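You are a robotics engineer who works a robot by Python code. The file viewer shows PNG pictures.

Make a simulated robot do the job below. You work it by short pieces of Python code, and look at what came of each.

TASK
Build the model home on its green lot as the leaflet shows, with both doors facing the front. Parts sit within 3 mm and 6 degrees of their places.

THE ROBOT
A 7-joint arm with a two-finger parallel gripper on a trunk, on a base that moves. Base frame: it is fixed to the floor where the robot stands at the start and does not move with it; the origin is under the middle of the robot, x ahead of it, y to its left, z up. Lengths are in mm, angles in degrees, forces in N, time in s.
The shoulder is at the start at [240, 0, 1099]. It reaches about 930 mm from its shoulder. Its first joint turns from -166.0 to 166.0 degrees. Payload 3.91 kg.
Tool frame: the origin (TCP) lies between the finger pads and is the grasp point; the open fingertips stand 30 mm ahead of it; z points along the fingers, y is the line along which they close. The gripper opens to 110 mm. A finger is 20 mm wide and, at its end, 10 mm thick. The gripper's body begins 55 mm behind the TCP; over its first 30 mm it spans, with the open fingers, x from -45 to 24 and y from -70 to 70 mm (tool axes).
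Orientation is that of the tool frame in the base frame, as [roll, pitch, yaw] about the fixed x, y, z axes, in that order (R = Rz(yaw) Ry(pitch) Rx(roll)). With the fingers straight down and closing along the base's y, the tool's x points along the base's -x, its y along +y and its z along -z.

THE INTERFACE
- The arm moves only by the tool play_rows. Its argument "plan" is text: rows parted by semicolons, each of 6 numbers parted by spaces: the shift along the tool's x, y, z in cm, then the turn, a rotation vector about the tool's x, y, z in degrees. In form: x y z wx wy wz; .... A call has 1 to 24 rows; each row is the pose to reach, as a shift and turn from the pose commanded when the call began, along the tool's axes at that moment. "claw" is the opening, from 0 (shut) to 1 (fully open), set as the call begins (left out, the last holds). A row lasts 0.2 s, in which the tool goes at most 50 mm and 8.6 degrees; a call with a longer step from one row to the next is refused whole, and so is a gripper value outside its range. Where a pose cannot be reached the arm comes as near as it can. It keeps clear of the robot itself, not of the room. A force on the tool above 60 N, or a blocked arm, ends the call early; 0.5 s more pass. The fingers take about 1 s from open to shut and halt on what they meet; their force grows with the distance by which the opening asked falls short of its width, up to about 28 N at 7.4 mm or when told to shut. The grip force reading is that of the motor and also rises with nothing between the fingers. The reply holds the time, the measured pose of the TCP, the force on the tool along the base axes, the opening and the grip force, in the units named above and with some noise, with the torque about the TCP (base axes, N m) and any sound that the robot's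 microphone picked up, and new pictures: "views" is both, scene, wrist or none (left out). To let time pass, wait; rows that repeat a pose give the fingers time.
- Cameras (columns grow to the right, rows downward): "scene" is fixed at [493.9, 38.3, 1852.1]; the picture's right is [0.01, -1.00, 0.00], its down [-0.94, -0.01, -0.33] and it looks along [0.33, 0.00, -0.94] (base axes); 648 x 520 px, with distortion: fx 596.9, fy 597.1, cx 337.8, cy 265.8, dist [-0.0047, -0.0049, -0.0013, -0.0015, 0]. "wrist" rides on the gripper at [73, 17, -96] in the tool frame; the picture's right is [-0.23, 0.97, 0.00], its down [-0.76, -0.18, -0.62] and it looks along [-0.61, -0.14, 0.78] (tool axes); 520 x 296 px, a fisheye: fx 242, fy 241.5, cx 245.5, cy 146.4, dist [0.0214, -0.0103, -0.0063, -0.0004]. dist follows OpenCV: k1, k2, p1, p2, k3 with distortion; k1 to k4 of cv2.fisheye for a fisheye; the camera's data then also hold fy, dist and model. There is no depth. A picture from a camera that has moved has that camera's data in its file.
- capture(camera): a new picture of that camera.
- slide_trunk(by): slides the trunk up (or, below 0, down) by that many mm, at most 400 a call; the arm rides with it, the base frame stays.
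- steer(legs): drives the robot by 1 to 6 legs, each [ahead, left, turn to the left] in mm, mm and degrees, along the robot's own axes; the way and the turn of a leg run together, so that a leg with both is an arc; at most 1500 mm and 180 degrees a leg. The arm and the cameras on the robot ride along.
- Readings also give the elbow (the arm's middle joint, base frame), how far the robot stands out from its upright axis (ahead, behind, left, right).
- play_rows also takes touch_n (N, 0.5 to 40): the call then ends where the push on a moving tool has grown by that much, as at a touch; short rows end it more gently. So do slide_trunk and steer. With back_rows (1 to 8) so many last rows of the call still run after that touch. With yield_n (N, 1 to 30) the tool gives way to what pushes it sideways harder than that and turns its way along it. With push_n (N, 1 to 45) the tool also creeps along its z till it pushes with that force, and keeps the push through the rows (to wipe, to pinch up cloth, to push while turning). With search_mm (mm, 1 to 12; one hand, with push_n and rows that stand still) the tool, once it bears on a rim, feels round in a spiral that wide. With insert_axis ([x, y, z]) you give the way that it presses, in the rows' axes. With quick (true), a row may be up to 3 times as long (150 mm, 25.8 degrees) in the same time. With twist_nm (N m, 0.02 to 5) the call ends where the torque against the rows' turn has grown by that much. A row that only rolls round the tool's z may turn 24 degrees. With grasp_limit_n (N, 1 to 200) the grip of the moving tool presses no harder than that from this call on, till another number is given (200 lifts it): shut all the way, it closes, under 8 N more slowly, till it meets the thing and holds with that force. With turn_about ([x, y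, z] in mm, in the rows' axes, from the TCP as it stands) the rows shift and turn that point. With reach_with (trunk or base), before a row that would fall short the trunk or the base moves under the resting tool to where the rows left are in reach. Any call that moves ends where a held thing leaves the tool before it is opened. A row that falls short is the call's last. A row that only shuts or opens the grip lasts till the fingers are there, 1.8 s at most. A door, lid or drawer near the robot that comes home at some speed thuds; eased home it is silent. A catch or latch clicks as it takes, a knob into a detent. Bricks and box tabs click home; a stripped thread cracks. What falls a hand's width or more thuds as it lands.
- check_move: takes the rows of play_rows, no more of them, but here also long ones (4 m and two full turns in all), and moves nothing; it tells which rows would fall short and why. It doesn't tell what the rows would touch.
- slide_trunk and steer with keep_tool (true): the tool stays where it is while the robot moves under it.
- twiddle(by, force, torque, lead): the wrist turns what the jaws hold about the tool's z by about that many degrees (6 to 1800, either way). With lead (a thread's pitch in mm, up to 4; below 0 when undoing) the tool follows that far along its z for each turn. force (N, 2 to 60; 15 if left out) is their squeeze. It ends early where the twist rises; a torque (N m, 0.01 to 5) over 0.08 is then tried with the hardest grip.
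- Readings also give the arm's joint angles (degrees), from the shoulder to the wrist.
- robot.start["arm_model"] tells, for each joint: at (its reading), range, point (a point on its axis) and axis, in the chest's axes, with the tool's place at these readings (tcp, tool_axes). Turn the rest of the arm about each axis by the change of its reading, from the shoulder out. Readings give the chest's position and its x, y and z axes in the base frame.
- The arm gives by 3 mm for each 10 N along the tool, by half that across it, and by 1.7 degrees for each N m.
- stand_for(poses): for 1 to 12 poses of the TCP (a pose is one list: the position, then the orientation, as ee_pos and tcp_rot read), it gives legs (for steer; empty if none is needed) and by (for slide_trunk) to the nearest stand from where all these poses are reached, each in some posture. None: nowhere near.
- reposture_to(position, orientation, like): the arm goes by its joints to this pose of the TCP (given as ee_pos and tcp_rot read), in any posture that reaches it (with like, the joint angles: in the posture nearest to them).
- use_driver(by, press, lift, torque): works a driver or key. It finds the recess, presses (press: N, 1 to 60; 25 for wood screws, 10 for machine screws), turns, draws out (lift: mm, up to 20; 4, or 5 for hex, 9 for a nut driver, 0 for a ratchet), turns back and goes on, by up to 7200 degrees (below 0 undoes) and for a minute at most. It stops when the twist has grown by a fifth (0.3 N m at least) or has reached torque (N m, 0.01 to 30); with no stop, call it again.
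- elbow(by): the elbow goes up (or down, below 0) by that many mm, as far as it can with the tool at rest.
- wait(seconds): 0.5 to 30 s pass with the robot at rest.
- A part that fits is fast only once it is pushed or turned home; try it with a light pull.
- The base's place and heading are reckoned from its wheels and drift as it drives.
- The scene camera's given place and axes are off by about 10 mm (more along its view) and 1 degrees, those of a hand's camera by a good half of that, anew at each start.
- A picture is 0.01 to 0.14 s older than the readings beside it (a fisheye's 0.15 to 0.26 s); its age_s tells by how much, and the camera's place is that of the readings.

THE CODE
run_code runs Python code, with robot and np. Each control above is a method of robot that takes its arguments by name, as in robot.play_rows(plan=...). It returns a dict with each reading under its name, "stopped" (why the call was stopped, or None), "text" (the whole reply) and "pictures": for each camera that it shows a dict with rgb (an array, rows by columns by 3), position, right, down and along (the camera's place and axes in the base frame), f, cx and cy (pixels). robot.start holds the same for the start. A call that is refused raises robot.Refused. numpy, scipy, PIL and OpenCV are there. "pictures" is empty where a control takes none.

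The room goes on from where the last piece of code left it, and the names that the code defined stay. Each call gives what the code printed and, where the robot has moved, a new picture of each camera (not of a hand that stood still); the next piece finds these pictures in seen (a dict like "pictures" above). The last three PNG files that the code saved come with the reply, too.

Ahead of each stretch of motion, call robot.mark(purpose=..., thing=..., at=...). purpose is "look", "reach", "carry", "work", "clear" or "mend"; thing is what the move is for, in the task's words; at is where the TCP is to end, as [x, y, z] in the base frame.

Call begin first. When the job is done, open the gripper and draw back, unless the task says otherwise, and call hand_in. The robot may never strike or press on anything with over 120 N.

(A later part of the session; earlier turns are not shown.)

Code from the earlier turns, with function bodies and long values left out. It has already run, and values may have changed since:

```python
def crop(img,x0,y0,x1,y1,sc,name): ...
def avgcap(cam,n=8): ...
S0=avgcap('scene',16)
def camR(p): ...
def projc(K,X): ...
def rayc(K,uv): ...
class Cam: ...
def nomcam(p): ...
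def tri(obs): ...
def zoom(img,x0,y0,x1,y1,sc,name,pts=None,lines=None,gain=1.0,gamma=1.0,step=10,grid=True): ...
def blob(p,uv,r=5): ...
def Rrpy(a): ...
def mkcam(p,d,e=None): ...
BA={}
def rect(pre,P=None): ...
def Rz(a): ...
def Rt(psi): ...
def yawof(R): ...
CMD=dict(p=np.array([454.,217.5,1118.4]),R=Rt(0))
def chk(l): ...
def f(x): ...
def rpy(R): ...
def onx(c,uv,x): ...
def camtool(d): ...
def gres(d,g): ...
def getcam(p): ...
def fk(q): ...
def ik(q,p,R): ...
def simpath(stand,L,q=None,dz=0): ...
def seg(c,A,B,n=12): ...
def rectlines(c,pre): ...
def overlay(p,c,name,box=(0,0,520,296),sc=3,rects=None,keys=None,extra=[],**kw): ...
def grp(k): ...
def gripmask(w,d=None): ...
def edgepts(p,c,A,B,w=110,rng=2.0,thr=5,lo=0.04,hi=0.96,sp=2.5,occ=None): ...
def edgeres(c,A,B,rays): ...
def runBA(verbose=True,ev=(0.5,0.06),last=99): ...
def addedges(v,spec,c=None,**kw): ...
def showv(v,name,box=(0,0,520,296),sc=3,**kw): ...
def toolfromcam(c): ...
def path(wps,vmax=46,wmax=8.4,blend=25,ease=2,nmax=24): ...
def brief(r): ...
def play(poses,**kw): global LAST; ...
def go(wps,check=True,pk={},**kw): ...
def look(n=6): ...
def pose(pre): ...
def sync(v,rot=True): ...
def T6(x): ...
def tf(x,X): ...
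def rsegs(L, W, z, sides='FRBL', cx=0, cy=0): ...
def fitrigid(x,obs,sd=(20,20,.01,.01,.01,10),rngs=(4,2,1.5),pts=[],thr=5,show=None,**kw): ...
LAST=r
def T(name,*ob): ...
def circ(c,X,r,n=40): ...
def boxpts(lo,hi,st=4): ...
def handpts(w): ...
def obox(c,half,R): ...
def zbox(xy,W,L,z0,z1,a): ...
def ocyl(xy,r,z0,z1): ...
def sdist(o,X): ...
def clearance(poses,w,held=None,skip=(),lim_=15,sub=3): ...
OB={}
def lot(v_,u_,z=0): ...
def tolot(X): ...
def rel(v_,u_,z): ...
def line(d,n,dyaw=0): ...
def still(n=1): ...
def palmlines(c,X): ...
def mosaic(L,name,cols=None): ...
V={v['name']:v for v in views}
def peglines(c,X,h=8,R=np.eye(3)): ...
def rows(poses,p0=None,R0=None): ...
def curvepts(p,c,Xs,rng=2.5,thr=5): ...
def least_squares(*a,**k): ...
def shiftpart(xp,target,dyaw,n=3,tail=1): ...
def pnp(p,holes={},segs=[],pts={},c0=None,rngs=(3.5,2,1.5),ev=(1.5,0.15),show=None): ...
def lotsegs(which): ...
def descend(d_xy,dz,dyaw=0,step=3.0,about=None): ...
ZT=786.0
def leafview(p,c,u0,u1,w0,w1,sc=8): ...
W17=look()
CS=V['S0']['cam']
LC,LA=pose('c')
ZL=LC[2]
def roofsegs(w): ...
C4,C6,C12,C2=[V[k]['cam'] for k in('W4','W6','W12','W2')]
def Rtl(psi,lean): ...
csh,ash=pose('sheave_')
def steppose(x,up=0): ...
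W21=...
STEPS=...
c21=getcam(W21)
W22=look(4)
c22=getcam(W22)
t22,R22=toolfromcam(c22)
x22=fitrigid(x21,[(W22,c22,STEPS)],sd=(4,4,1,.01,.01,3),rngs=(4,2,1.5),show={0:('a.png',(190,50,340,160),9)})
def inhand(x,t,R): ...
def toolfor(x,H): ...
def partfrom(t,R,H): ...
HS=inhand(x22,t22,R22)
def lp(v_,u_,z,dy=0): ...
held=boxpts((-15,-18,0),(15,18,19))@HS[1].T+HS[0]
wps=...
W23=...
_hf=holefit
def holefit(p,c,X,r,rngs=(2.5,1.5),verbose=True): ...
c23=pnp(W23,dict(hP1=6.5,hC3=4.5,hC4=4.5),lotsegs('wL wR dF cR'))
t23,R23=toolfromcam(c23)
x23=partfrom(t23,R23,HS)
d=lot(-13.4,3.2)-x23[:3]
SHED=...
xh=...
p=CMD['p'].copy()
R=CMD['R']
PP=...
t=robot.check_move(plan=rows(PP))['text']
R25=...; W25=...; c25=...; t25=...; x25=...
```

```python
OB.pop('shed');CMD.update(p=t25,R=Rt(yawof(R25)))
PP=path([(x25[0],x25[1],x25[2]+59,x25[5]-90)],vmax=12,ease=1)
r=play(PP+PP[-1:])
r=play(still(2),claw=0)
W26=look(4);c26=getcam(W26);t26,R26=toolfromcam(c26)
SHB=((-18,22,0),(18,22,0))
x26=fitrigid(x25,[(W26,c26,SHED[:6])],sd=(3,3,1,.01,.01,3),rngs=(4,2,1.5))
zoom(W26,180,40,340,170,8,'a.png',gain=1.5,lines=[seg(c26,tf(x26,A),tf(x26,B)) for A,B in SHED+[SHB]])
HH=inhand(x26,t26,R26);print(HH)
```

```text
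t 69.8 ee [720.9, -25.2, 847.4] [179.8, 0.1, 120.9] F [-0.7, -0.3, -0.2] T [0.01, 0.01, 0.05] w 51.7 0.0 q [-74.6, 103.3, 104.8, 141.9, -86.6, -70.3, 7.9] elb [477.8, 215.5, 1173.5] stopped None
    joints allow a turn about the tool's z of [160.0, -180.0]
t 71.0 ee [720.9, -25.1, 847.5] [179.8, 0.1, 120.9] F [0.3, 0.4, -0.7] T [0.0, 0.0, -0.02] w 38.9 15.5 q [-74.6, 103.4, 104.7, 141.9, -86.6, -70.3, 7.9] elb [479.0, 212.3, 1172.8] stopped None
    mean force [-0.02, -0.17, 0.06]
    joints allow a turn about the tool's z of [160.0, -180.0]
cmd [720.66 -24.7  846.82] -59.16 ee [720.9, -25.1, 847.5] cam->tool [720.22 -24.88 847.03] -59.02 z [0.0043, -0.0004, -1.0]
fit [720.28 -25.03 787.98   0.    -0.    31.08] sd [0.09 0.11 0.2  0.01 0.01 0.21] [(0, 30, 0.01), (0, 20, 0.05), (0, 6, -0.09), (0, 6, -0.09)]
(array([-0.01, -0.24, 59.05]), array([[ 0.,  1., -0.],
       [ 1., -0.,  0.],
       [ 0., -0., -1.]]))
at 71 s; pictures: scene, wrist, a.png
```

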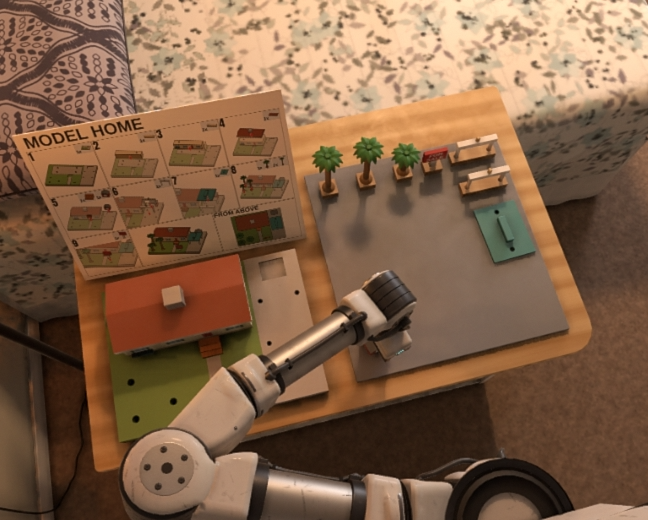

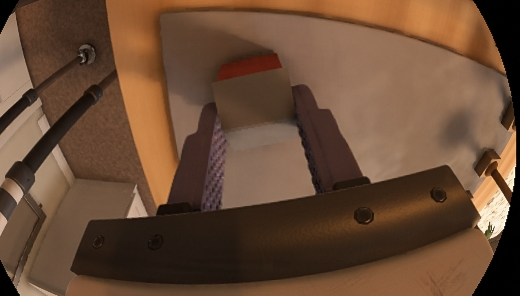

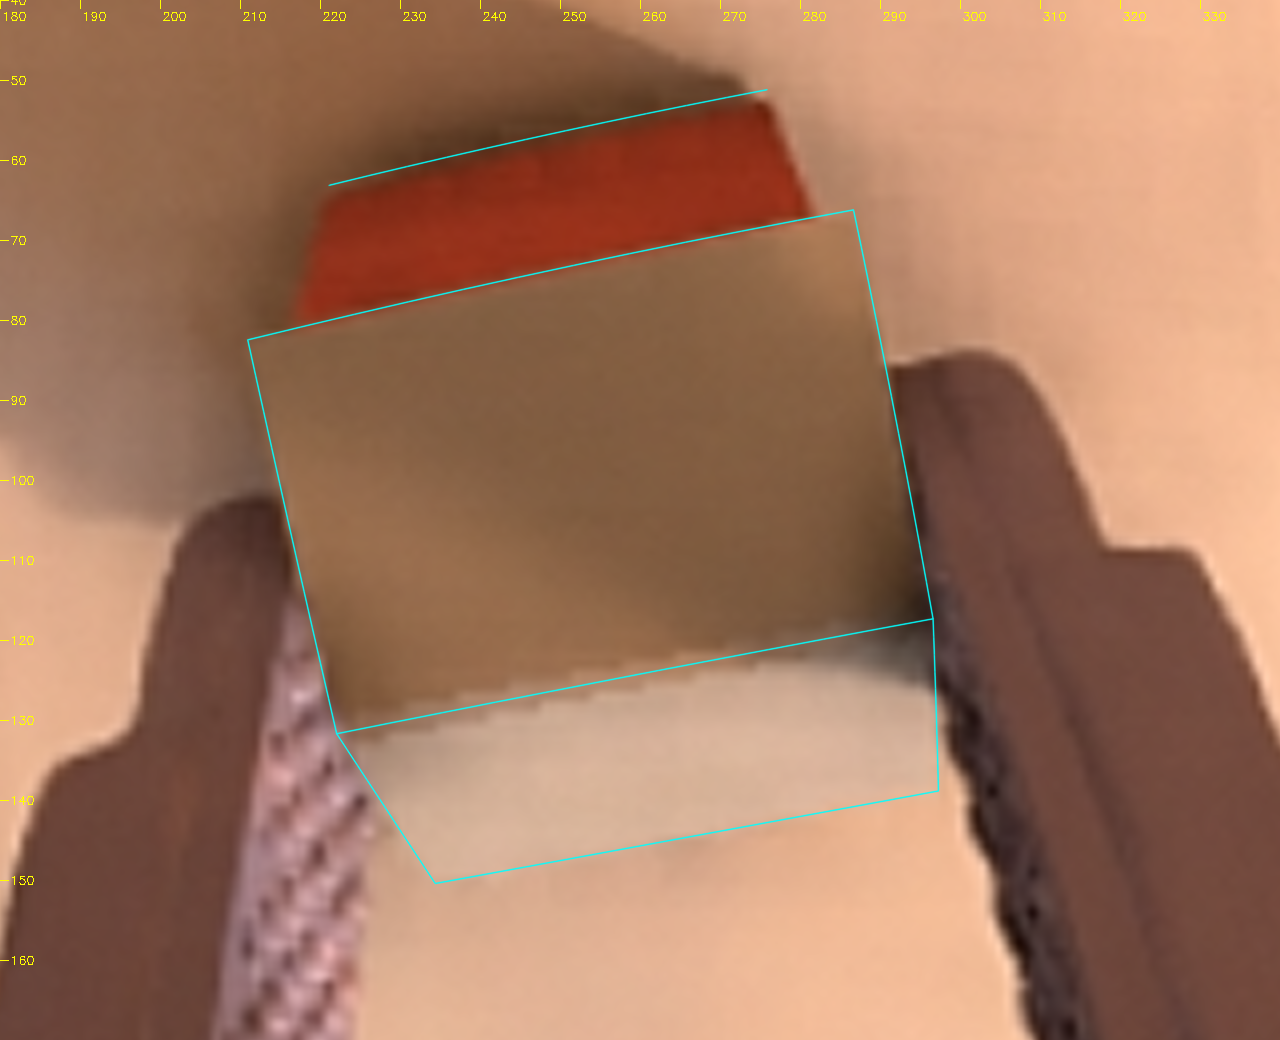

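```python
for W,c,x in((W25,c25,x25),(W26,c26,x26)):
    u=edgepts(W,c,tf(x,SHB[0]),tf(x,SHB[1]),rng=3);Y=(c.onz(u,x[2]-1)-x[:3])@Rz(x[5]);print(Y.mean(0),len(u))
print((c25.onz([(224.3,51.7),(271.7,41.3)],x25[2]-1)-x25[:3])@Rz(x25[5]))
print((c26.onz([(220.3,64.7),(276,52.2)],x26[2]-1)-x26[:3])@Rz(x26[5]))
print((C12.onz([(64,11.7),(90.5,48)],786.3)-xh[:3])@Rz(xh[5]),(C4.onz([(458.7,104.5),(461,70.5),(481.5,63)],786.3)-xh[:3])@Rz(xh[5]))
held=boxpts((-20,-24,0),(20,24,46))@HH[1].T+HH[0]
CMD.update(p=t26)
robot.mark(purpose='carry',thing='shed',at=toolfor(lp(105.5,-131.1,-5),HH)[0].round(1).tolist())
wps=[toolfor(x26+[0,0,55,0,0,0],HH),toolfor(lp(100,-137,38),HH),toolfor(lp(105.5,-131.1,7),HH)]
PP=path(wps,blend=22);clearance(PP,39,held,skip=('table',),lim_=25)
t=robot.check_move(plan=rows(PP))['text'];print(t)
if 'short' not in t:
    r=play(PP+PP[-1:]*2)
    W27=look();S27=avgcap('scene',6)
    c27=pnp(W27,dict(hC1=4.5,hC2=4.5,hC3=4.5,hC4=4.5),lotsegs('cR')+[(lot(135.2,-85),lot(135.2,-180))],show='a.png');sync(dict(cam=c27));t27,R27=toolfromcam(c27)
    x27=fitrigid(partfrom(t27,R27,HH),[(W27,c27,SHED[:6])],sd=(.5,.5,.3,.01,.01,1),rngs=(2,1.5))
    print('shed in lot',tolot(x27[:3]),x27[3:5],x27[5]-LA)
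    zoom(W27,180,40,340,170,8,'b.png',gain=1.5,lines=[seg(c27,tf(x27,A),tf(x27,B)) for A,B in SHED[:6]]+[seg(c27,tf(lp(105.5,-131.1,0),A),tf(lp(105.5,-131.1,0),B)) for A,B in rsegs(45.7,37.7,0)])
```

```text
[-0.78 21.18 -1.  ] 18
[-0.73 20.96 -1.  ] 21
[[-18.76  20.86  -1.  ]
 [ 18.08  20.99  -1.  ]]
[[-18.97  20.72  -1.  ]
 [ 18.03  20.95  -1.  ]]
[[ 16.69  22.67  -0.29]
 [ 16.29 -21.8   -0.29]] [[ 16.64  22.42  -0.29]
 [ 16.65 -20.83  -0.29]
 [-20.15 -20.75  -0.29]]
9 rows; {('held', 'lot'): (7.2, 8)}
every row is in reach
t 73.5 ee [851.0, 166.0, 866.8] [179.7, 0.1, 104.8] F [0.6, -0.1, -0.2] T [-0.01, -0.03, -0.02] w 38.9 16.1 q [-71.6, 99.1, 101.3, 102.3, -96.7, -76.8, 61.0] elb [501.7, 219.5, 1150.8] stopped None
    mean force [0.28, 0.05, -0.67]
    joints allow a turn about the tool's z of [110.0, -240.0]
cmd [848.63 166.93 868.36] -74.84 ee [851.0, 166.0, 866.8] cam->tool [850.45 166.04 866.44] -75.13 z [0.0046, -0.0004, -1.0]
pnp e [-0.19  0.49  0.55 -0.01  0.   -0.02] [[-0.0, -0.1]] [(36, -0.07), (26, 0.01)]
vision tool [850.23 166.52 867.  ] -75.14 [0.0045, -0.0005, -1.0] cmd [848.63 166.93 868.36] -74.84
fit [850.24 166.46 808.08   0.05  -0.04  14.98] sd [0.09 0.09 0.15 0.01 0.01 0.18] [(0, 31, -0.01), (0, 24, -0.0), (0, 6, -0.04), (0, 6, -0.08)]
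shed in lot [ 106.96 -131.81    5.77] [ 0.05 -0.04] -0.2820206981704434
at 74 s; pictures: scene, wrist, a.png, b.png
```

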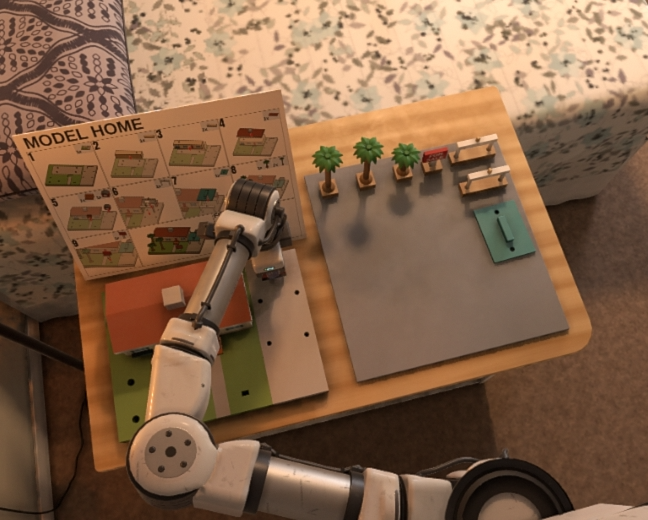

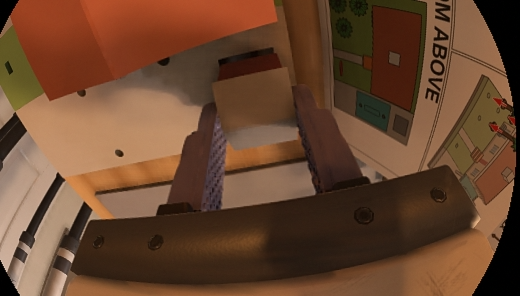

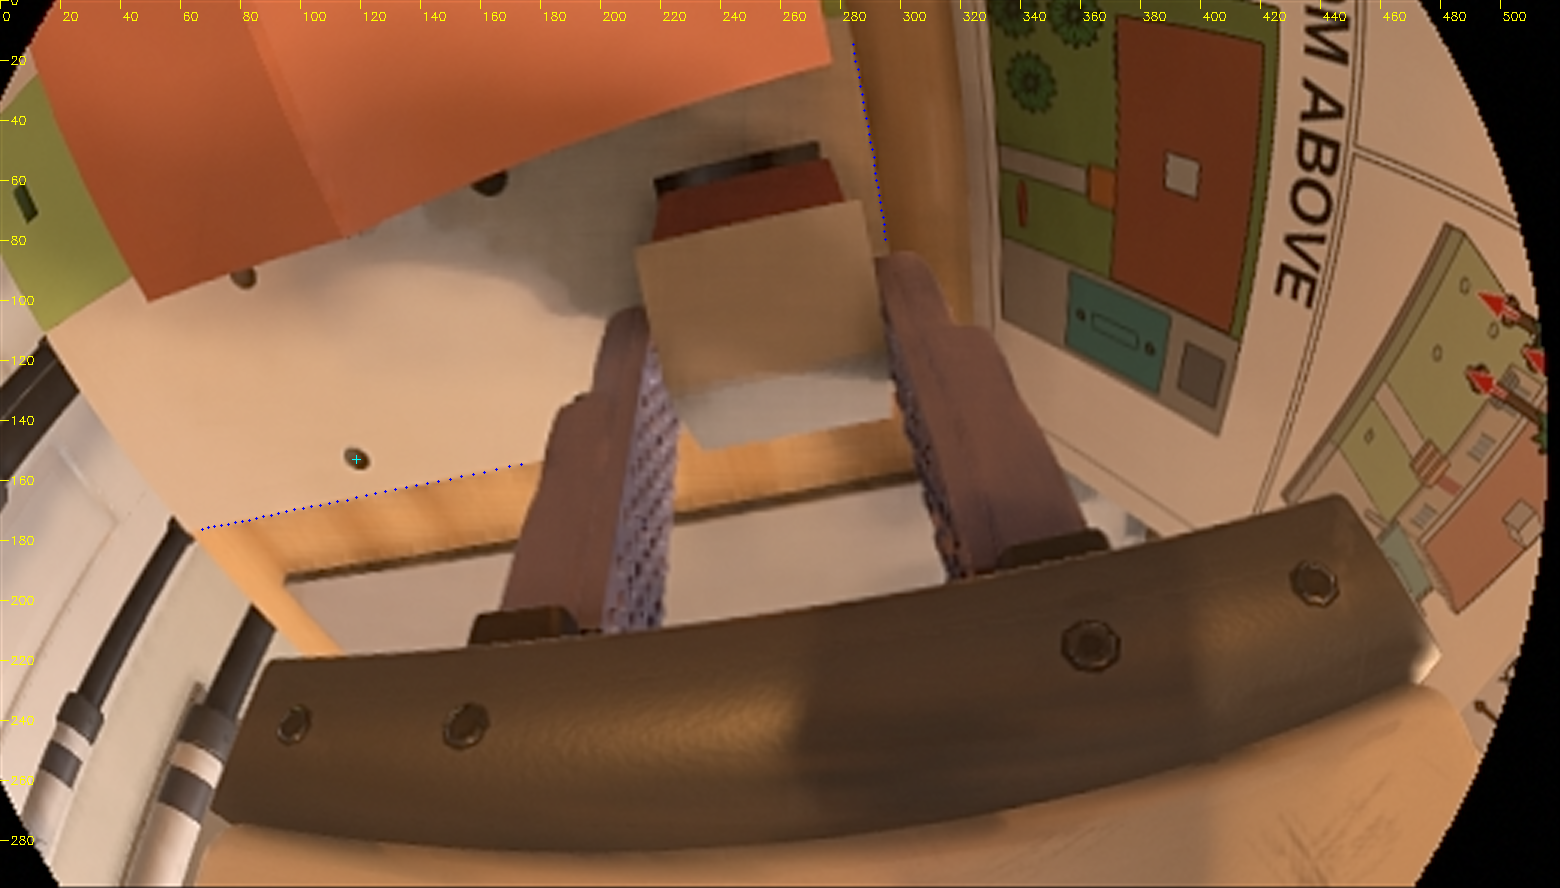

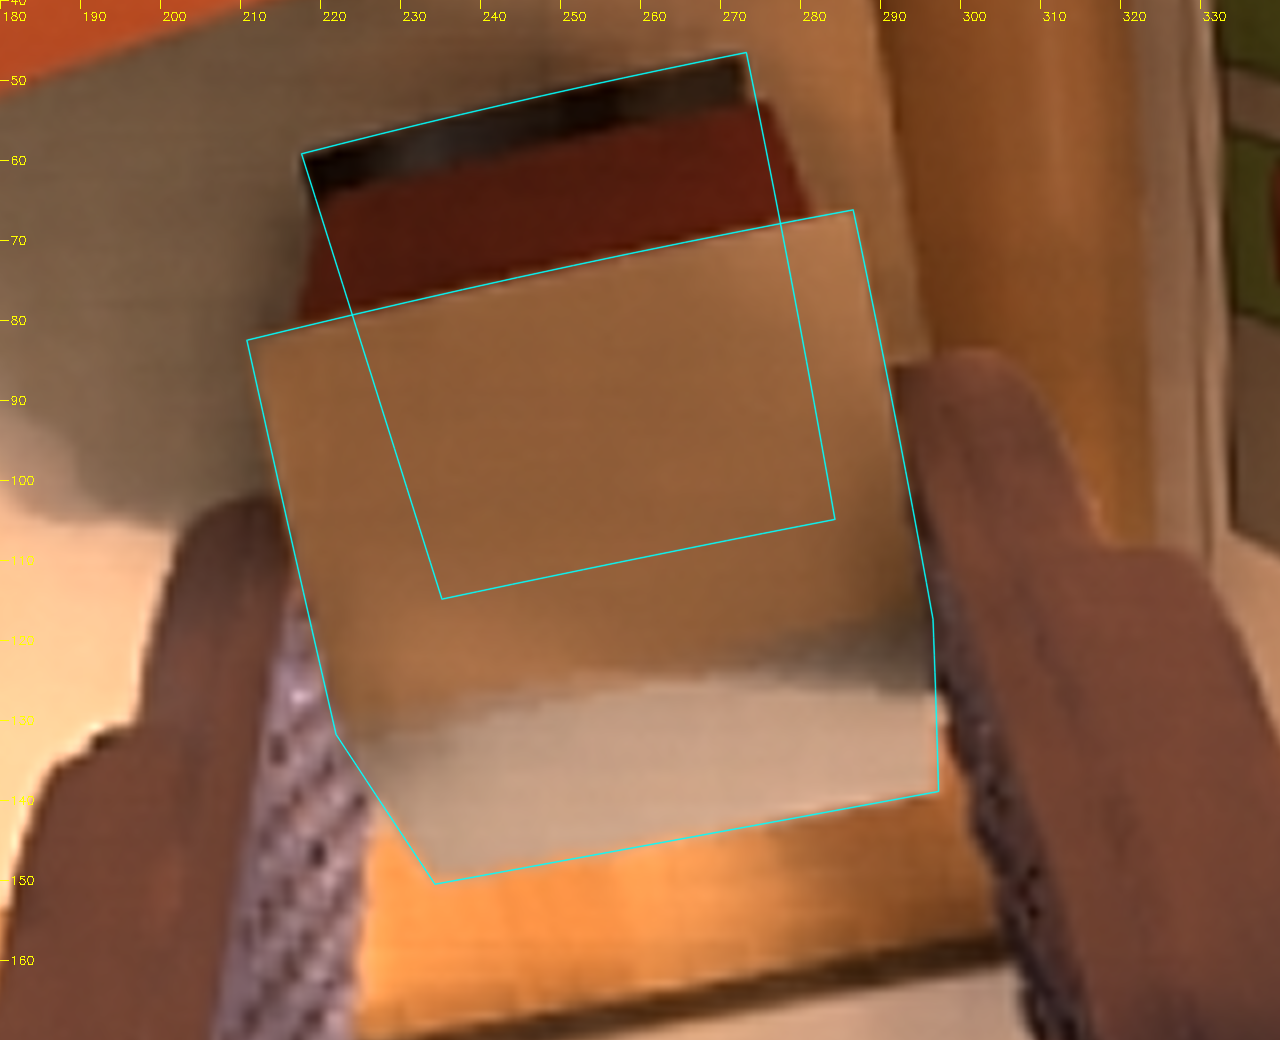

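```python
d=lot(105.5,-131.15)-x27[:3]
PP=descend(d,tolot(x27[:3])[2]+6,LA-x27[5],step=1.6,about=x27[:3])
r=play(PP+PP[-1:],touch_n=6)
W28=look()
c28=pnp(W28,dict(hC4=4.5),lotsegs('cR')+[(lot(135.2,-85),lot(135.2,-180))]);t28,R28=toolfromcam(c28)
x28=fitrigid(partfrom(t28,R28,HH),[(W28,c28,SHED[:6])],sd=(.5,.5,.3,.01,.01,1),rngs=(2,1.5),show={0:('b.png',(180,40,340,170),8)},gain=1.5)
print('shed in lot',tolot(x28[:3]),x28[3:5],x28[5]-LA)
```

```text
t 75.7 ee [847.6, 166.6, 857.1] [179.8, 0.2, 105.5] F [-0.5, -0.6, 2.3] T [0.02, 0.05, 0.02] w 38.9 15.7 q [-71.7, 98.2, 102.1, 102.4, -95.6, -76.2, 60.4] elb [502.1, 219.5, 1142.9] stopped None
    joints allow a turn about the tool's z of [110.0, -240.0]
cmd [848.65 166.78 855.23] -74.86 ee [847.6, 166.6, 857.1] cam->tool [847.57 168.34 857.67] -74.6 z [0.006, -0.0007, -1.0]
pnp e [ 0.46 -0.64 -0.62 -0.01 -0.01  0.04] [[0.0, -0.0]] [(46, -0.02), (24, -0.01)]
fit [848.22 167.56 798.08   0.01  -0.13  15.6 ] sd [0.1  0.09 0.18 0.01 0.01 0.2 ] [(0, 31, 0.0), (0, 17, -0.11), (0, 6, -0.01), (0, 4, -0.02)]
shed in lot [ 105.3  -130.22   -4.24] [ 0.01 -0.13] 0.3404704278822752
at 76 s; pictures: scene, wrist, b.png
```

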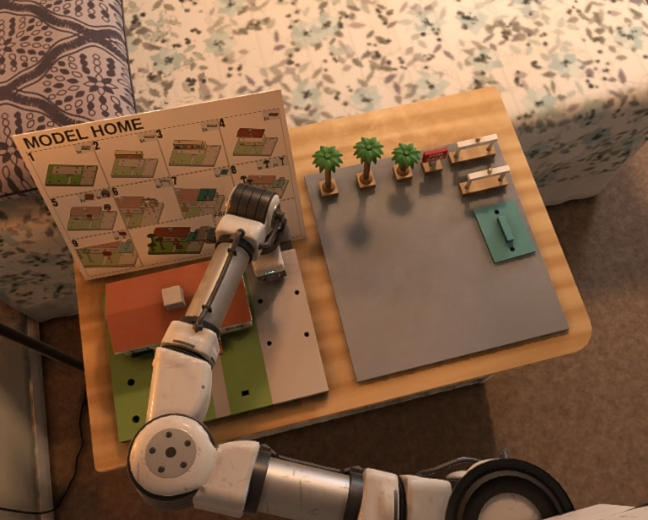

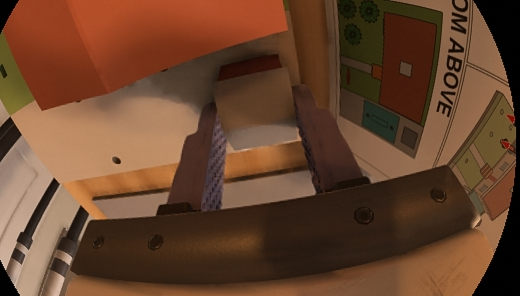

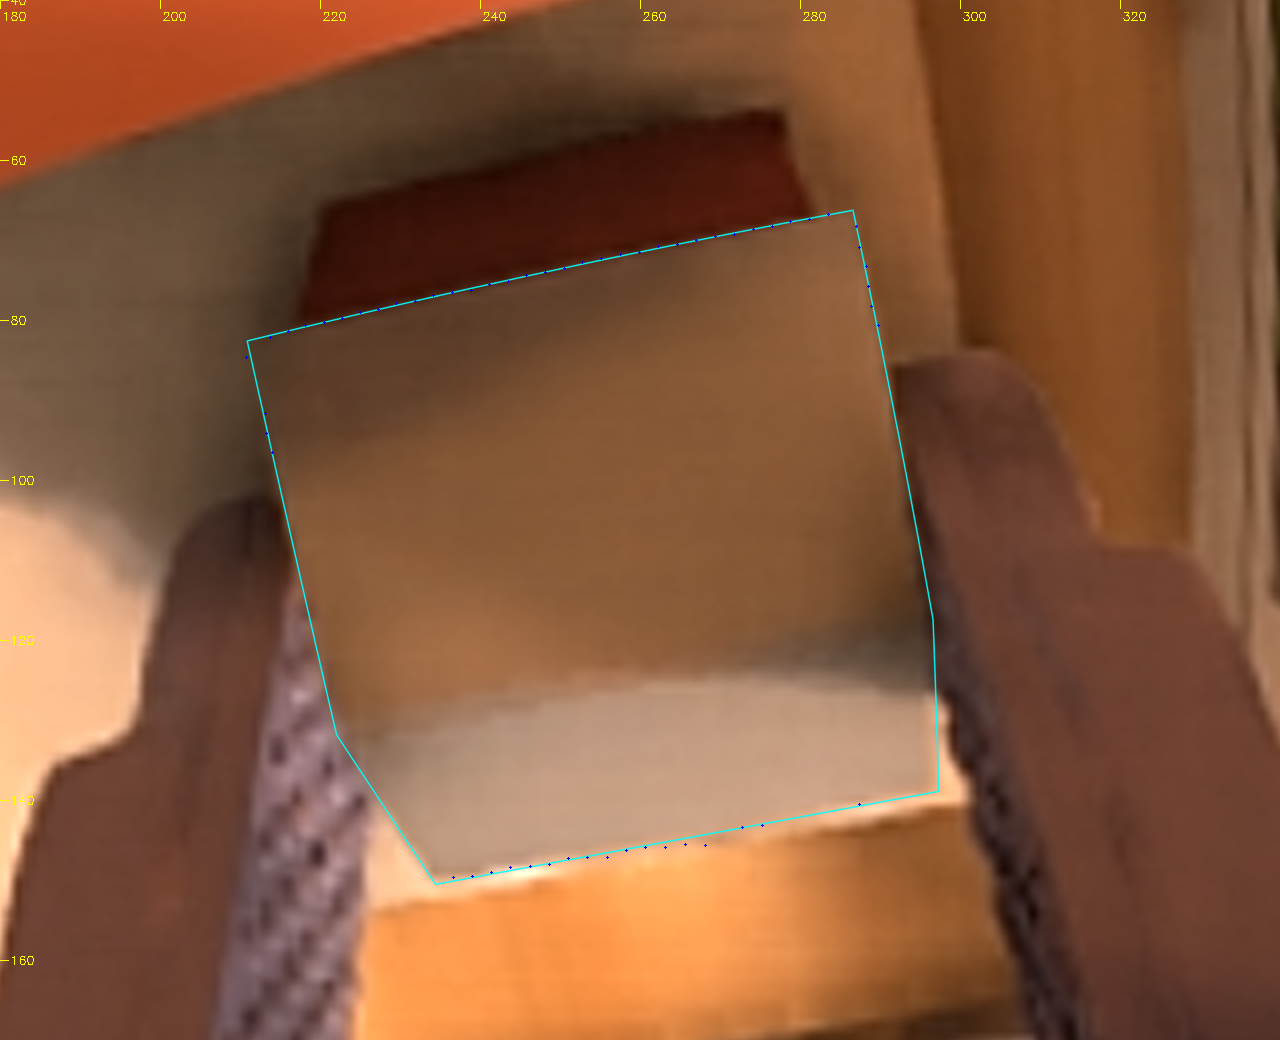

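```python
C17=V['W17']['cam']
a=T('FL',(CS,(469.3,179.2)),(C17,(493,136)));b=T('BL',(CS,(467.3,173.6)),(C17,(498.3,134.3)));c=T('FR',(CS,(510,169.8)),(C17,(468.5,187)))
zf=np.mean([a[2],b[2],c[2]])
def quad(c,U,z):
    a,b,c_,d=c.onz(U,z);u=(b-a+c_-d)/2;v=(d-a+c_-b)/2;print('size',np.linalg.norm(u).round(1),np.linalg.norm(v).round(1))
    w=np.array([-u[1],u[0]])*np.linalg.norm(u)+v[:2]*np.linalg.norm(v);return np.r_[(a+b+c_+d)/4,0,0,np.degrees(np.arctan2(w[1],w[0]))]
xF=quad(CS,[(469.3,179.2),(510,169.8),(507.8,164.4),(467.3,173.6)],zf);xB=quad(CS,[(458.2,147.3),(497.8,138.2),(495.7,133),(456,142)],zf);print(xF,xB)
def framelines(c,x,L=80,W=12,H=8,PL=56): 
    Q,q=T6(x);a=np.linspace(0,2*np.pi,24)
    return [seg(c,tf(x,A),tf(x,B)) for A,B in rsegs(L,W,0)+rsegs(L,W,-H,'L')]+[c.proj(tf(x,np.c_[r*np.cos(a),y+r*np.sin(a),0*a+z])) for y,z,r in[(34,-PL,4),(-34,-PL,4),(0,0,4),(0,8,2.5)]]
zoom(W17,435,90,520,200,9,'a.png',lines=framelines(C17,xF,PL=zf-802.3))
S28=avgcap('scene',6)
print(np.abs(S28['f32']-S0['f32'])[120:200,410:520].mean())
zoom(S28,410,125,540,225,10,'b.png',lines=framelines(CS,xF,PL=zf-802.3)+framelines(CS,xB,PL=zf-802.3))
```

```text
FL [1017.72 -195.86  848.09] [array([0., 0.]), array([ 0. , -0.1])]
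BL [1029.78 -193.06  847.3 ] [array([0.1, 0. ]), array([ 0.1, -0.2])]
FR [1040.34 -272.98  847.  ] [array([-0.3, -0.2]), array([-0.4,  0.3])]
size 80.3 12.0
size 80.0 12.0
[1034.68 -233.04  847.46    0.      0.     15.56] [1102.32 -214.78  847.46    0.      0.     15.85]
8.839954
at 76 s; pictures: a.png, b.png
```

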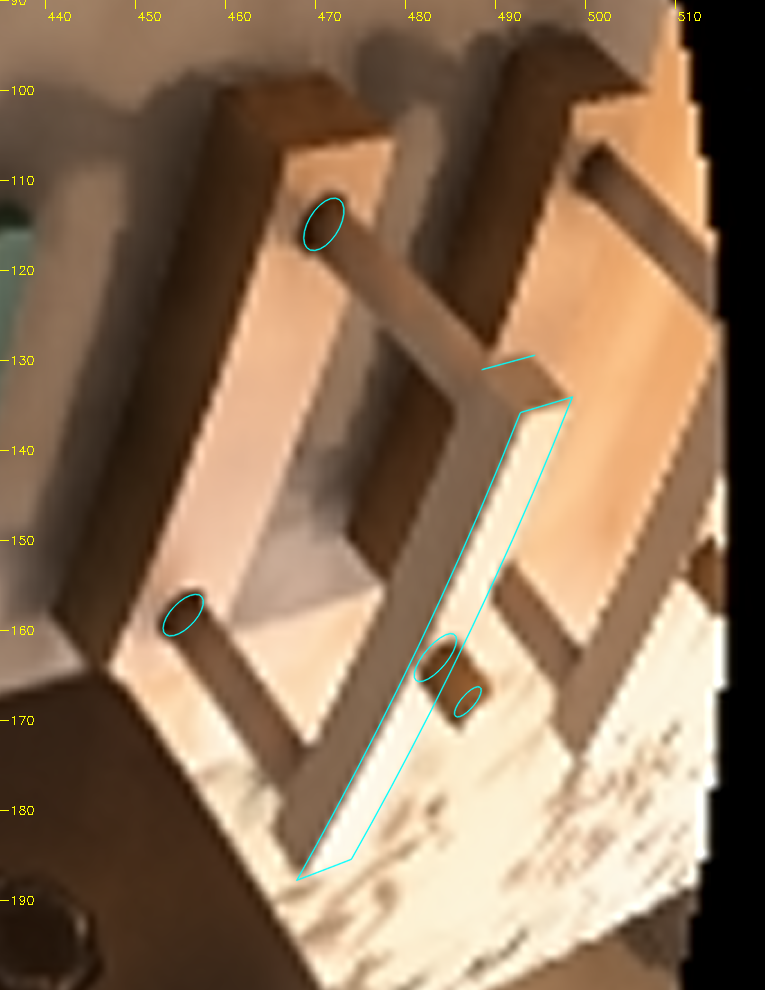

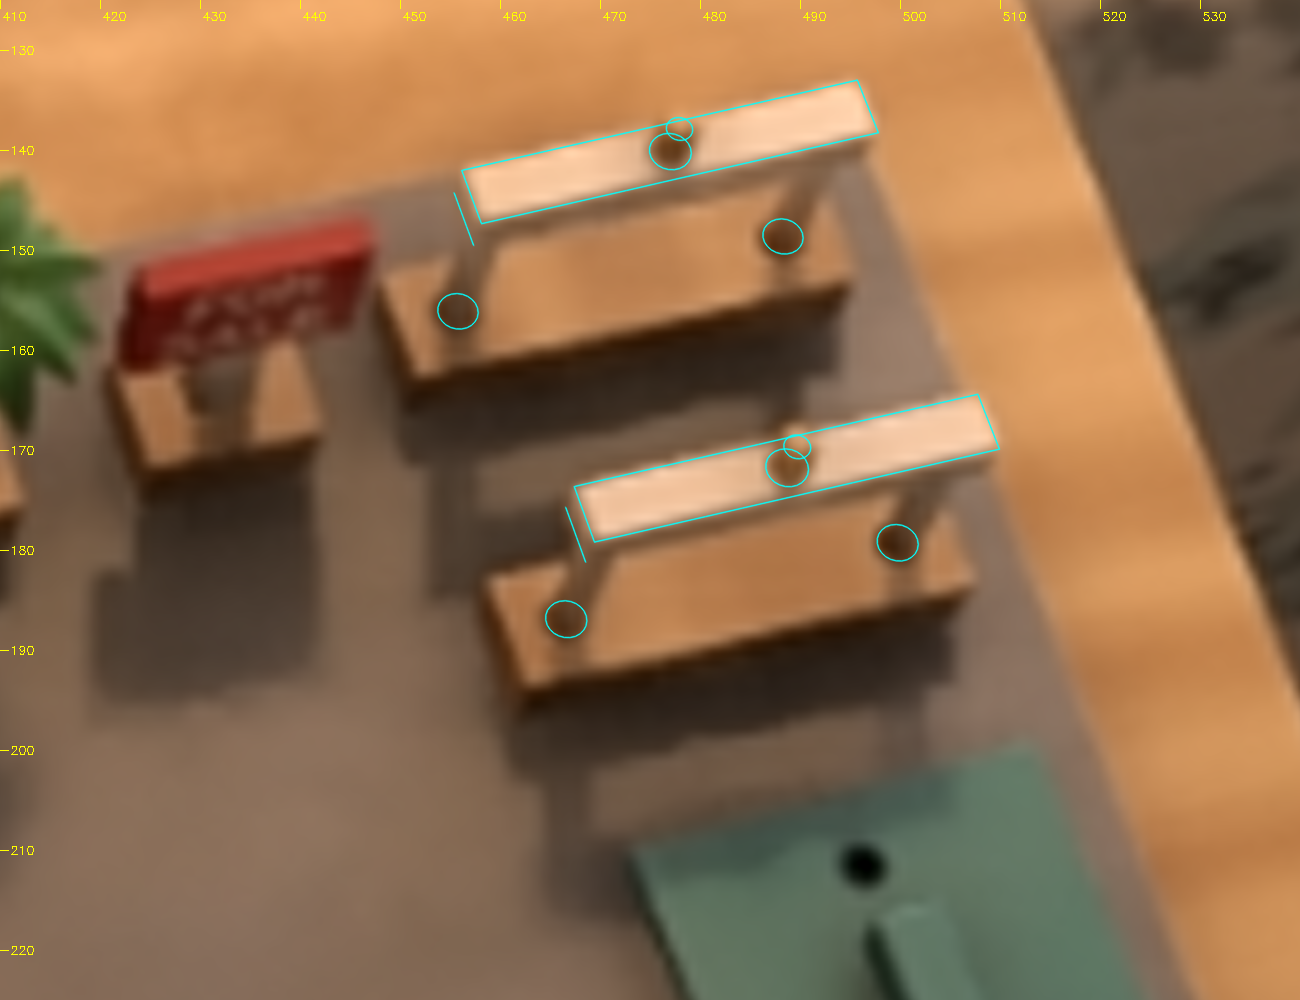

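```python
OB['shed']=zbox(lot(105.5,-131),40,48,ZL,ZL+42,LA)
for k,x in(('frameF',xF),('frameB',xB)): OB[k]=zbox(x,12,80,ZT,847.5,LA);OB[k+'peg']=ocyl(x,4,847,858);OB[k+'hold']=zbox(x,26,92,ZT,802.3,LA)
def release(thing,w,up=1.0,at=None):
    p=CMD['p'].copy();R=CMD['R']
    robot.mark(purpose='clear',thing=thing,at=(p+[0,0,40] if at is None else np.array(at)).round(1).tolist())
    r=play([(p+[0,0,up],R)]*3,claw=w/110)
    if r['gripper_width']<w-3: r=play(still(2))
    return r
def travel(wps,w,held=None,tail=2,pk={},skip=('table',),**kw):
    PP=path(wps,**pk);clearance(PP,w,held,skip=skip,lim_=20)
    PP=PP+PP[-1:]*tail
    for i in range(0,len(PP),24):
        t=robot.check_move(plan=rows(PP[i:i+24]))['text']
        if 'short' in t: raise RuntimeError(t)
        r=play(PP[i:i+24],**kw)
        if r['stopped']: raise RuntimeError(r['stopped'])
    return r
release('shed',48)
p=CMD['p'].copy()
robot.mark(purpose='reach',thing='first carport frame',at=[float(xF[0]),float(xF[1]),867.])
travel([(p[0],p[1],915,-74.8),(xF[0]-5,xF[1]+15,920,xF[5]-90),(xF[0],xF[1],897,xF[5]-90)],48,pk=dict(blend=22))
W29=look();c29=getcam(W29);t29,R29=toolfromcam(c29)
BEAM=rsegs(80,12,0)
x29=fitrigid(xF,[(W29,c29,BEAM),(S28,CS,BEAM)],sd=(3,3,1,.01,.01,2),rngs=(4,2,1.5))
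zoom(W29,170,0,350,170,7,'a.png',lines=framelines(c29,x29,PL=45.2))
```

```text
t 76.7 ee [847.5, 166.8, 857.5] [179.8, 0.2, 105.5] F [0.3, 0.0, -0.2] T [0.02, 0.03, -0.02] w 47.9 0.0 q [-71.8, 98.1, 102.1, 102.4, -95.6, -76.2, 60.4] elb [502.1, 219.5, 1142.9] stopped None
    mean force [0.12, -0.38, 0.13]
    joints allow a turn about the tool's z of [110.0, -240.0]
13 rows; {('f+', 'shed'): (4.0, 0), ('f-', 'shed'): (3.9, 0)}
t 79.8 ee [1033.4, -231.6, 897.9] [179.9, -0.1, 105.5] F [0.4, -0.4, -0.7] T [-0.01, -0.01, -0.02] w 47.9 0.0 q [-14.6, 99.2, 100.6, 79.4, -101.0, -81.4, 26.3] elb [770.6, 8.4, 1148.2] stopped None
    mean force [0.36, -0.21, -0.23]
    joints allow a turn about the tool's z of [140.0, -210.0]
cmd [1034.68 -233.04  897.  ] -74.44 ee [1033.4, -231.6, 897.9] cam->tool [1035.1  -233.66  897.71] -74.56 z [0.0016, 0.0013, -1.0]
fit [1034.91 -234.91  848.28    0.      0.     15.54] sd [0.05 0.11 0.23 0.01 0.01 0.1 ] [(0, 40, 0.3), (0, 6, -0.24), (0, 42, 0.05), (0, 8, -0.12), (1, 16, -0.11), (1, 3, -0.86), (1, 16, 0.05), (1, 3, 1.22)]
at 80 s; pictures: scene, wrist, a.png
```

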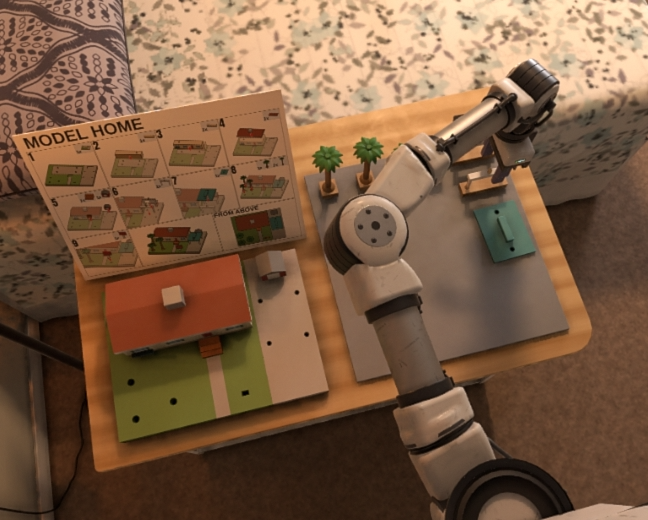

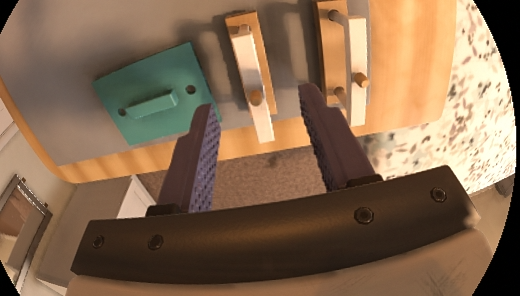

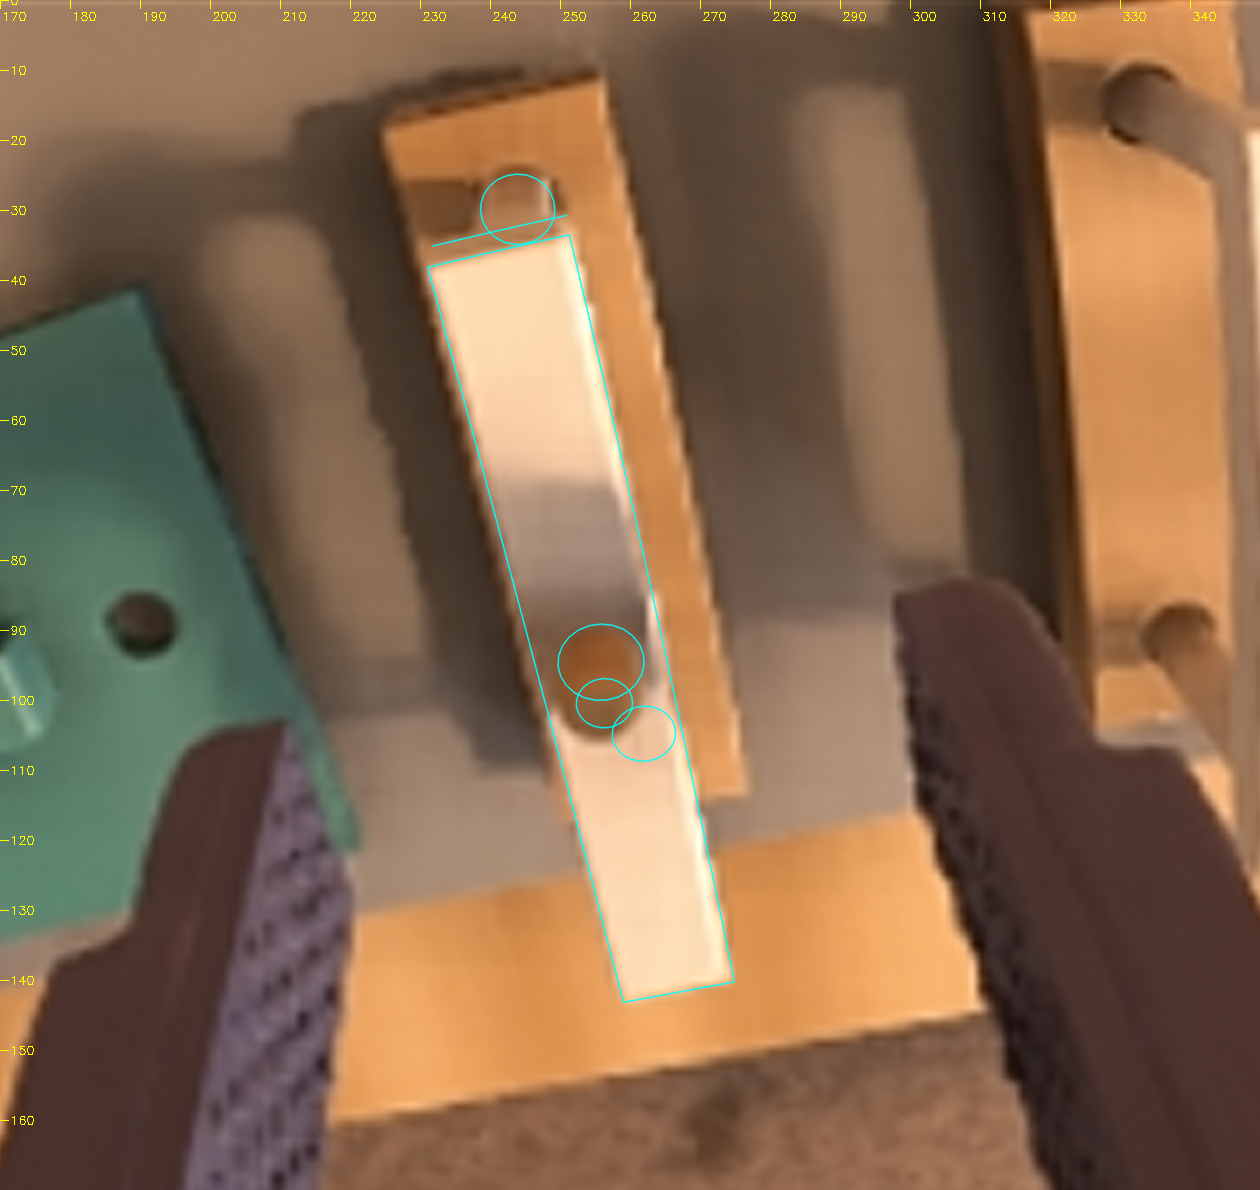

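```python
x29=fitrigid(x29,[(W29,c29,BEAM)],sd=(3,3,1,.01,.01,2),rngs=(2,1.5))
xB29=fitrigid(xB+np.r_[x29[:3]-xF[:3],0,0,0],[(W29,c29,BEAM)],sd=(3,3,1,.01,.01,2),rngs=(2,1.5))
for k in('frameF','frameFpeg'): OB.pop(k)
CMD.update(p=t29,R=Rt(yawof(R29)))
PP=path([(x29[0],x29[1],x29[2]+18.5,x29[5]-90)],vmax=12,ease=1)
r=play(PP+PP[-1:],claw=24/110)
r=play(still(2),claw=0,grasp_limit_n=24)
W30=look();c30=getcam(W30);t30,R30=toolfromcam(c30)
BEAM2=[((-6,40,0),(-6,12,0)),((-6,-20,0),(-6,-40,0)),((6,-40,0),(6,-20,0)),((6,12,0),(6,40,0))]+rsegs(80,12,0,'RL')
x30=fitrigid(x29,[(W30,c30,BEAM2)],sd=(3,3,1,.01,.01,2),rngs=(4,2,1.5));HF=inhand(x30,t30,R30);print(HF)
zoom(W30,190,10,340,180,7,'a.png',lines=framelines(c30,x30,PL=45.2))
```

```text
fit [1034.9  -235.01  848.04    0.      0.     15.59] sd [0.05 0.13 0.31 0.01 0.01 0.1 ] [(0, 40, 0.25), (0, 6, -0.13), (0, 42, 0.12), (0, 8, -0.05)]
fit [1103.18 -216.81  846.91   -0.      0.     15.32] sd [0.25 0.12 0.5  0.01 0.01 0.12] [(0, 39, -0.26), (0, 4, 0.52), (0, 40, -0.24), (0, 7, 0.08)]
t 81.2 ee [1033.7, -233.9, 866.2] [179.9, 0.0, 105.8] F [0.4, 0.8, 0.0] T [0.0, 0.01, -0.01] w 24.4 0.1 q [-14.0, 96.7, 102.5, 79.1, -99.0, -79.1, 25.6] elb [773.2, 6.2, 1132.4] stopped None
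    joints allow a turn about the tool's z of [140.0, -200.0]
t 82.4 ee [1033.8, -234.0, 866.2] [179.9, 0.0, 105.8] F [0.2, 0.1, -0.3] T [-0.01, -0.06, 0.04] w 11.1 24.2 q [-14.0, 96.7, 102.5, 79.1, -99.0, -79.1, 25.6] elb [773.2, 6.2, 1132.4] stopped None
    mean force [0.18, 0.11, -0.09]
    joints allow a turn about the tool's z of [140.0, -200.0]
cmd [1034.9  -235.01  866.54] -74.41 ee [1033.8, -234.0, 866.2] cam->tool [1034.14 -234.88  866.35] -74.2 z [0.0011, 0.002, -1.0]
fit [1034.25 -234.23  848.58    0.      0.     16.06] sd [0.05 0.12 0.29 0.01 0.01 0.09] [(0, 16, 0.06), (0, 8, -0.01), (0, 17, 0.05), (0, 3, -0.05), (0, 10, -0.02)]
(array([ 0.56,  0.26, 17.78]), array([[ 0.,  1.,  0.],
       [ 1., -0.,  0.],
       [ 0.,  0., -1.]]))
at 82 s; pictures: scene, wrist, a.png
```

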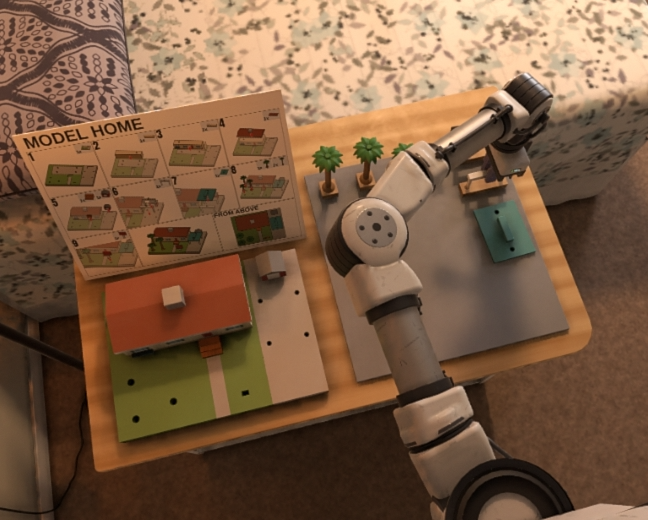

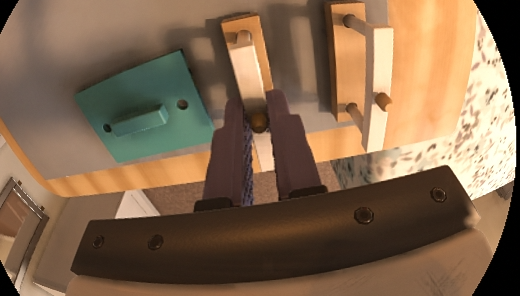

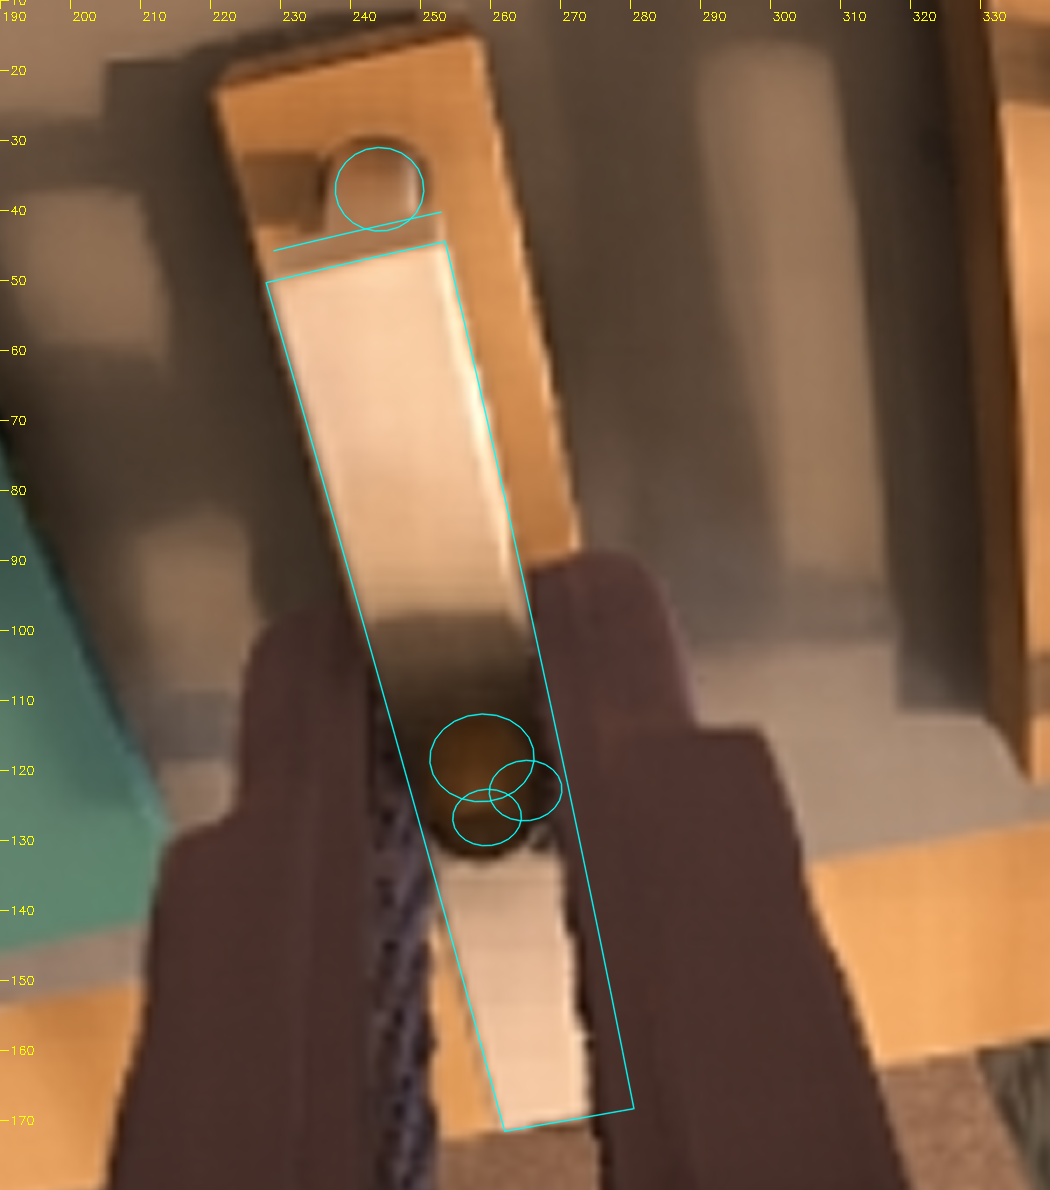

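```python
FRP=np.r_[boxpts((-6,-40,-8),(6,40,0)),boxpts((-4,30,-60),(4,38,-8)),boxpts((-4,-38,-60),(4,-30,-8))]
held=FRP@HF[1].T+HF[0]
CMD.update(p=t30,R=Rt(yawof(R30)))
P=BA['P'];hr=(P['hC1']+P['hC2'])/2;hf=(P['hC3']+P['hC4'])/2;print(tolot(hr),tolot(hf))
def at(X,z,dy=0): return np.r_[X[0],X[1],ZL+z,0,0,LA+dy]
robot.mark(purpose='carry',thing='first carport frame',at=toolfor(at(hr,45),HF)[0].round(1).tolist())
def pullout(h=20,n=4): p0,R0=CMD['p'].copy(),CMD['R'].copy();return [(p0+[0,0,h*((i+1)/n)**1.4],R0) for i in range(n)]
def carry(wps,w,held,pre,pk={},skip=('table',),tail=2):
    sv=dict(CMD);CMD.update(p=pre[-1][0],R=pre[-1][1]);PP=path(wps,**pk);CMD.update(sv);PP=pre+PP
    clearance(PP,w,held,skip=skip,lim_=20);PP=PP+PP[-1:]*tail
    for i in range(0,len(PP),24):
        t=robot.check_move(plan=rows(PP[i:i+24]))['text']
        if 'short' in t: raise RuntimeError(t)
        r=play(PP[i:i+24])
        if r['stopped']: raise RuntimeError(r['stopped'])
carry([toolfor(x30+[0,0,58,0,0,0],HF),toolfor(lp(48,-150,100),HF),toolfor(at(hr,66),HF)],11,held,pullout(),pk=dict(blend=20))
W31=look();S31=avgcap('scene',6)
c31=pnp(W31,dict(hC3=4.5,hC4=4.5),lotsegs('cR')+[(lot(135.2,-85),lot(135.2,-105)),(lot(-135.2,-60),lot(-135.2,-180))],show='a.png');sync(dict(cam=c31));t31,R31=toolfromcam(c31)
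x31=fitrigid(partfrom(t31,R31,HF),[(W31,c31,BEAM2)],sd=(1,1,.5,.01,.01,1),rngs=(2,1.5))
print('frame in lot',tolot(x31[:3]),x31[3:5],x31[5]-LA,inhand(x31,t31,R31)[0])
zoom(W31,190,5,340,180,7,'b.png',gain=1.4,lines=framelines(c31,x31,PL=56)+[circ(c31,P['hC1'],4.7)])
```

```text
[  50.14 -131.16    0.  ] [ -29.84 -131.22    0.  ]
17 rows; {('held', 'frameFhold'): (-7.9, 0), ('held', 'shed'): (19.8, 13), ('held', 'lot'): (6.2, 16), ('held', 'roof-1'): (11.7, 16), ('held', 'roof+1'): (13.1, 16), ('held', 'roof0'): (11.7, 16), ('held', 'rear'): (20.0, 16), ('held', 'front'): (19.1, 16)}
t 86.4 ee [795.5, 152.3, 886.7] [-179.9, 0.0, 105.3] F [-0.4, 0.4, -0.3] T [0.02, -0.01, 0.0] w 11.1 23.9 q [-79.7, 101.7, 99.2, 113.2, -97.4, -77.2, 57.9] elb [448.5, 219.8, 1166.3] stopped None
    mean force [-0.18, 0.4, -0.25]
    joints allow a turn about the tool's z of [110.0, -230.0]
cmd [795.13 151.48 886.09] -75.0 ee [795.5, 152.3, 886.7] cam->tool [795.55 151.47 886.04] -74.7 z [-0.0022, 0.0007, -1.0]
pnp e [ 1.2   0.22 -0.81 -0.02  0.08 -0.03] [[0.2, 0.0], [-0.0, -0.1]] [(39, -0.02), (7, -0.1), (44, -0.16)]
vision tool [796.58 151.66 885.24] -74.74 [-0.0036, 0.0005, -1.0] cmd [795.13 151.48 886.09] -75.0
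fit [796.49 152.03 867.04  -0.01   0.29  15.14] sd [0.06 0.11 0.27 0.01 0.01 0.11] [(0, 16, -0.36), (0, 7, -0.05), (0, 17, -0.24), (0, 3, 0.13), (0, 10, 0.06)]
frame in lot [  51.31 -131.59   64.73] [-0.01  0.29] -0.11828784774867174 [ 0.35  0.07 18.2 ]
at 86 s; pictures: scene, wrist, a.png, b.png
```

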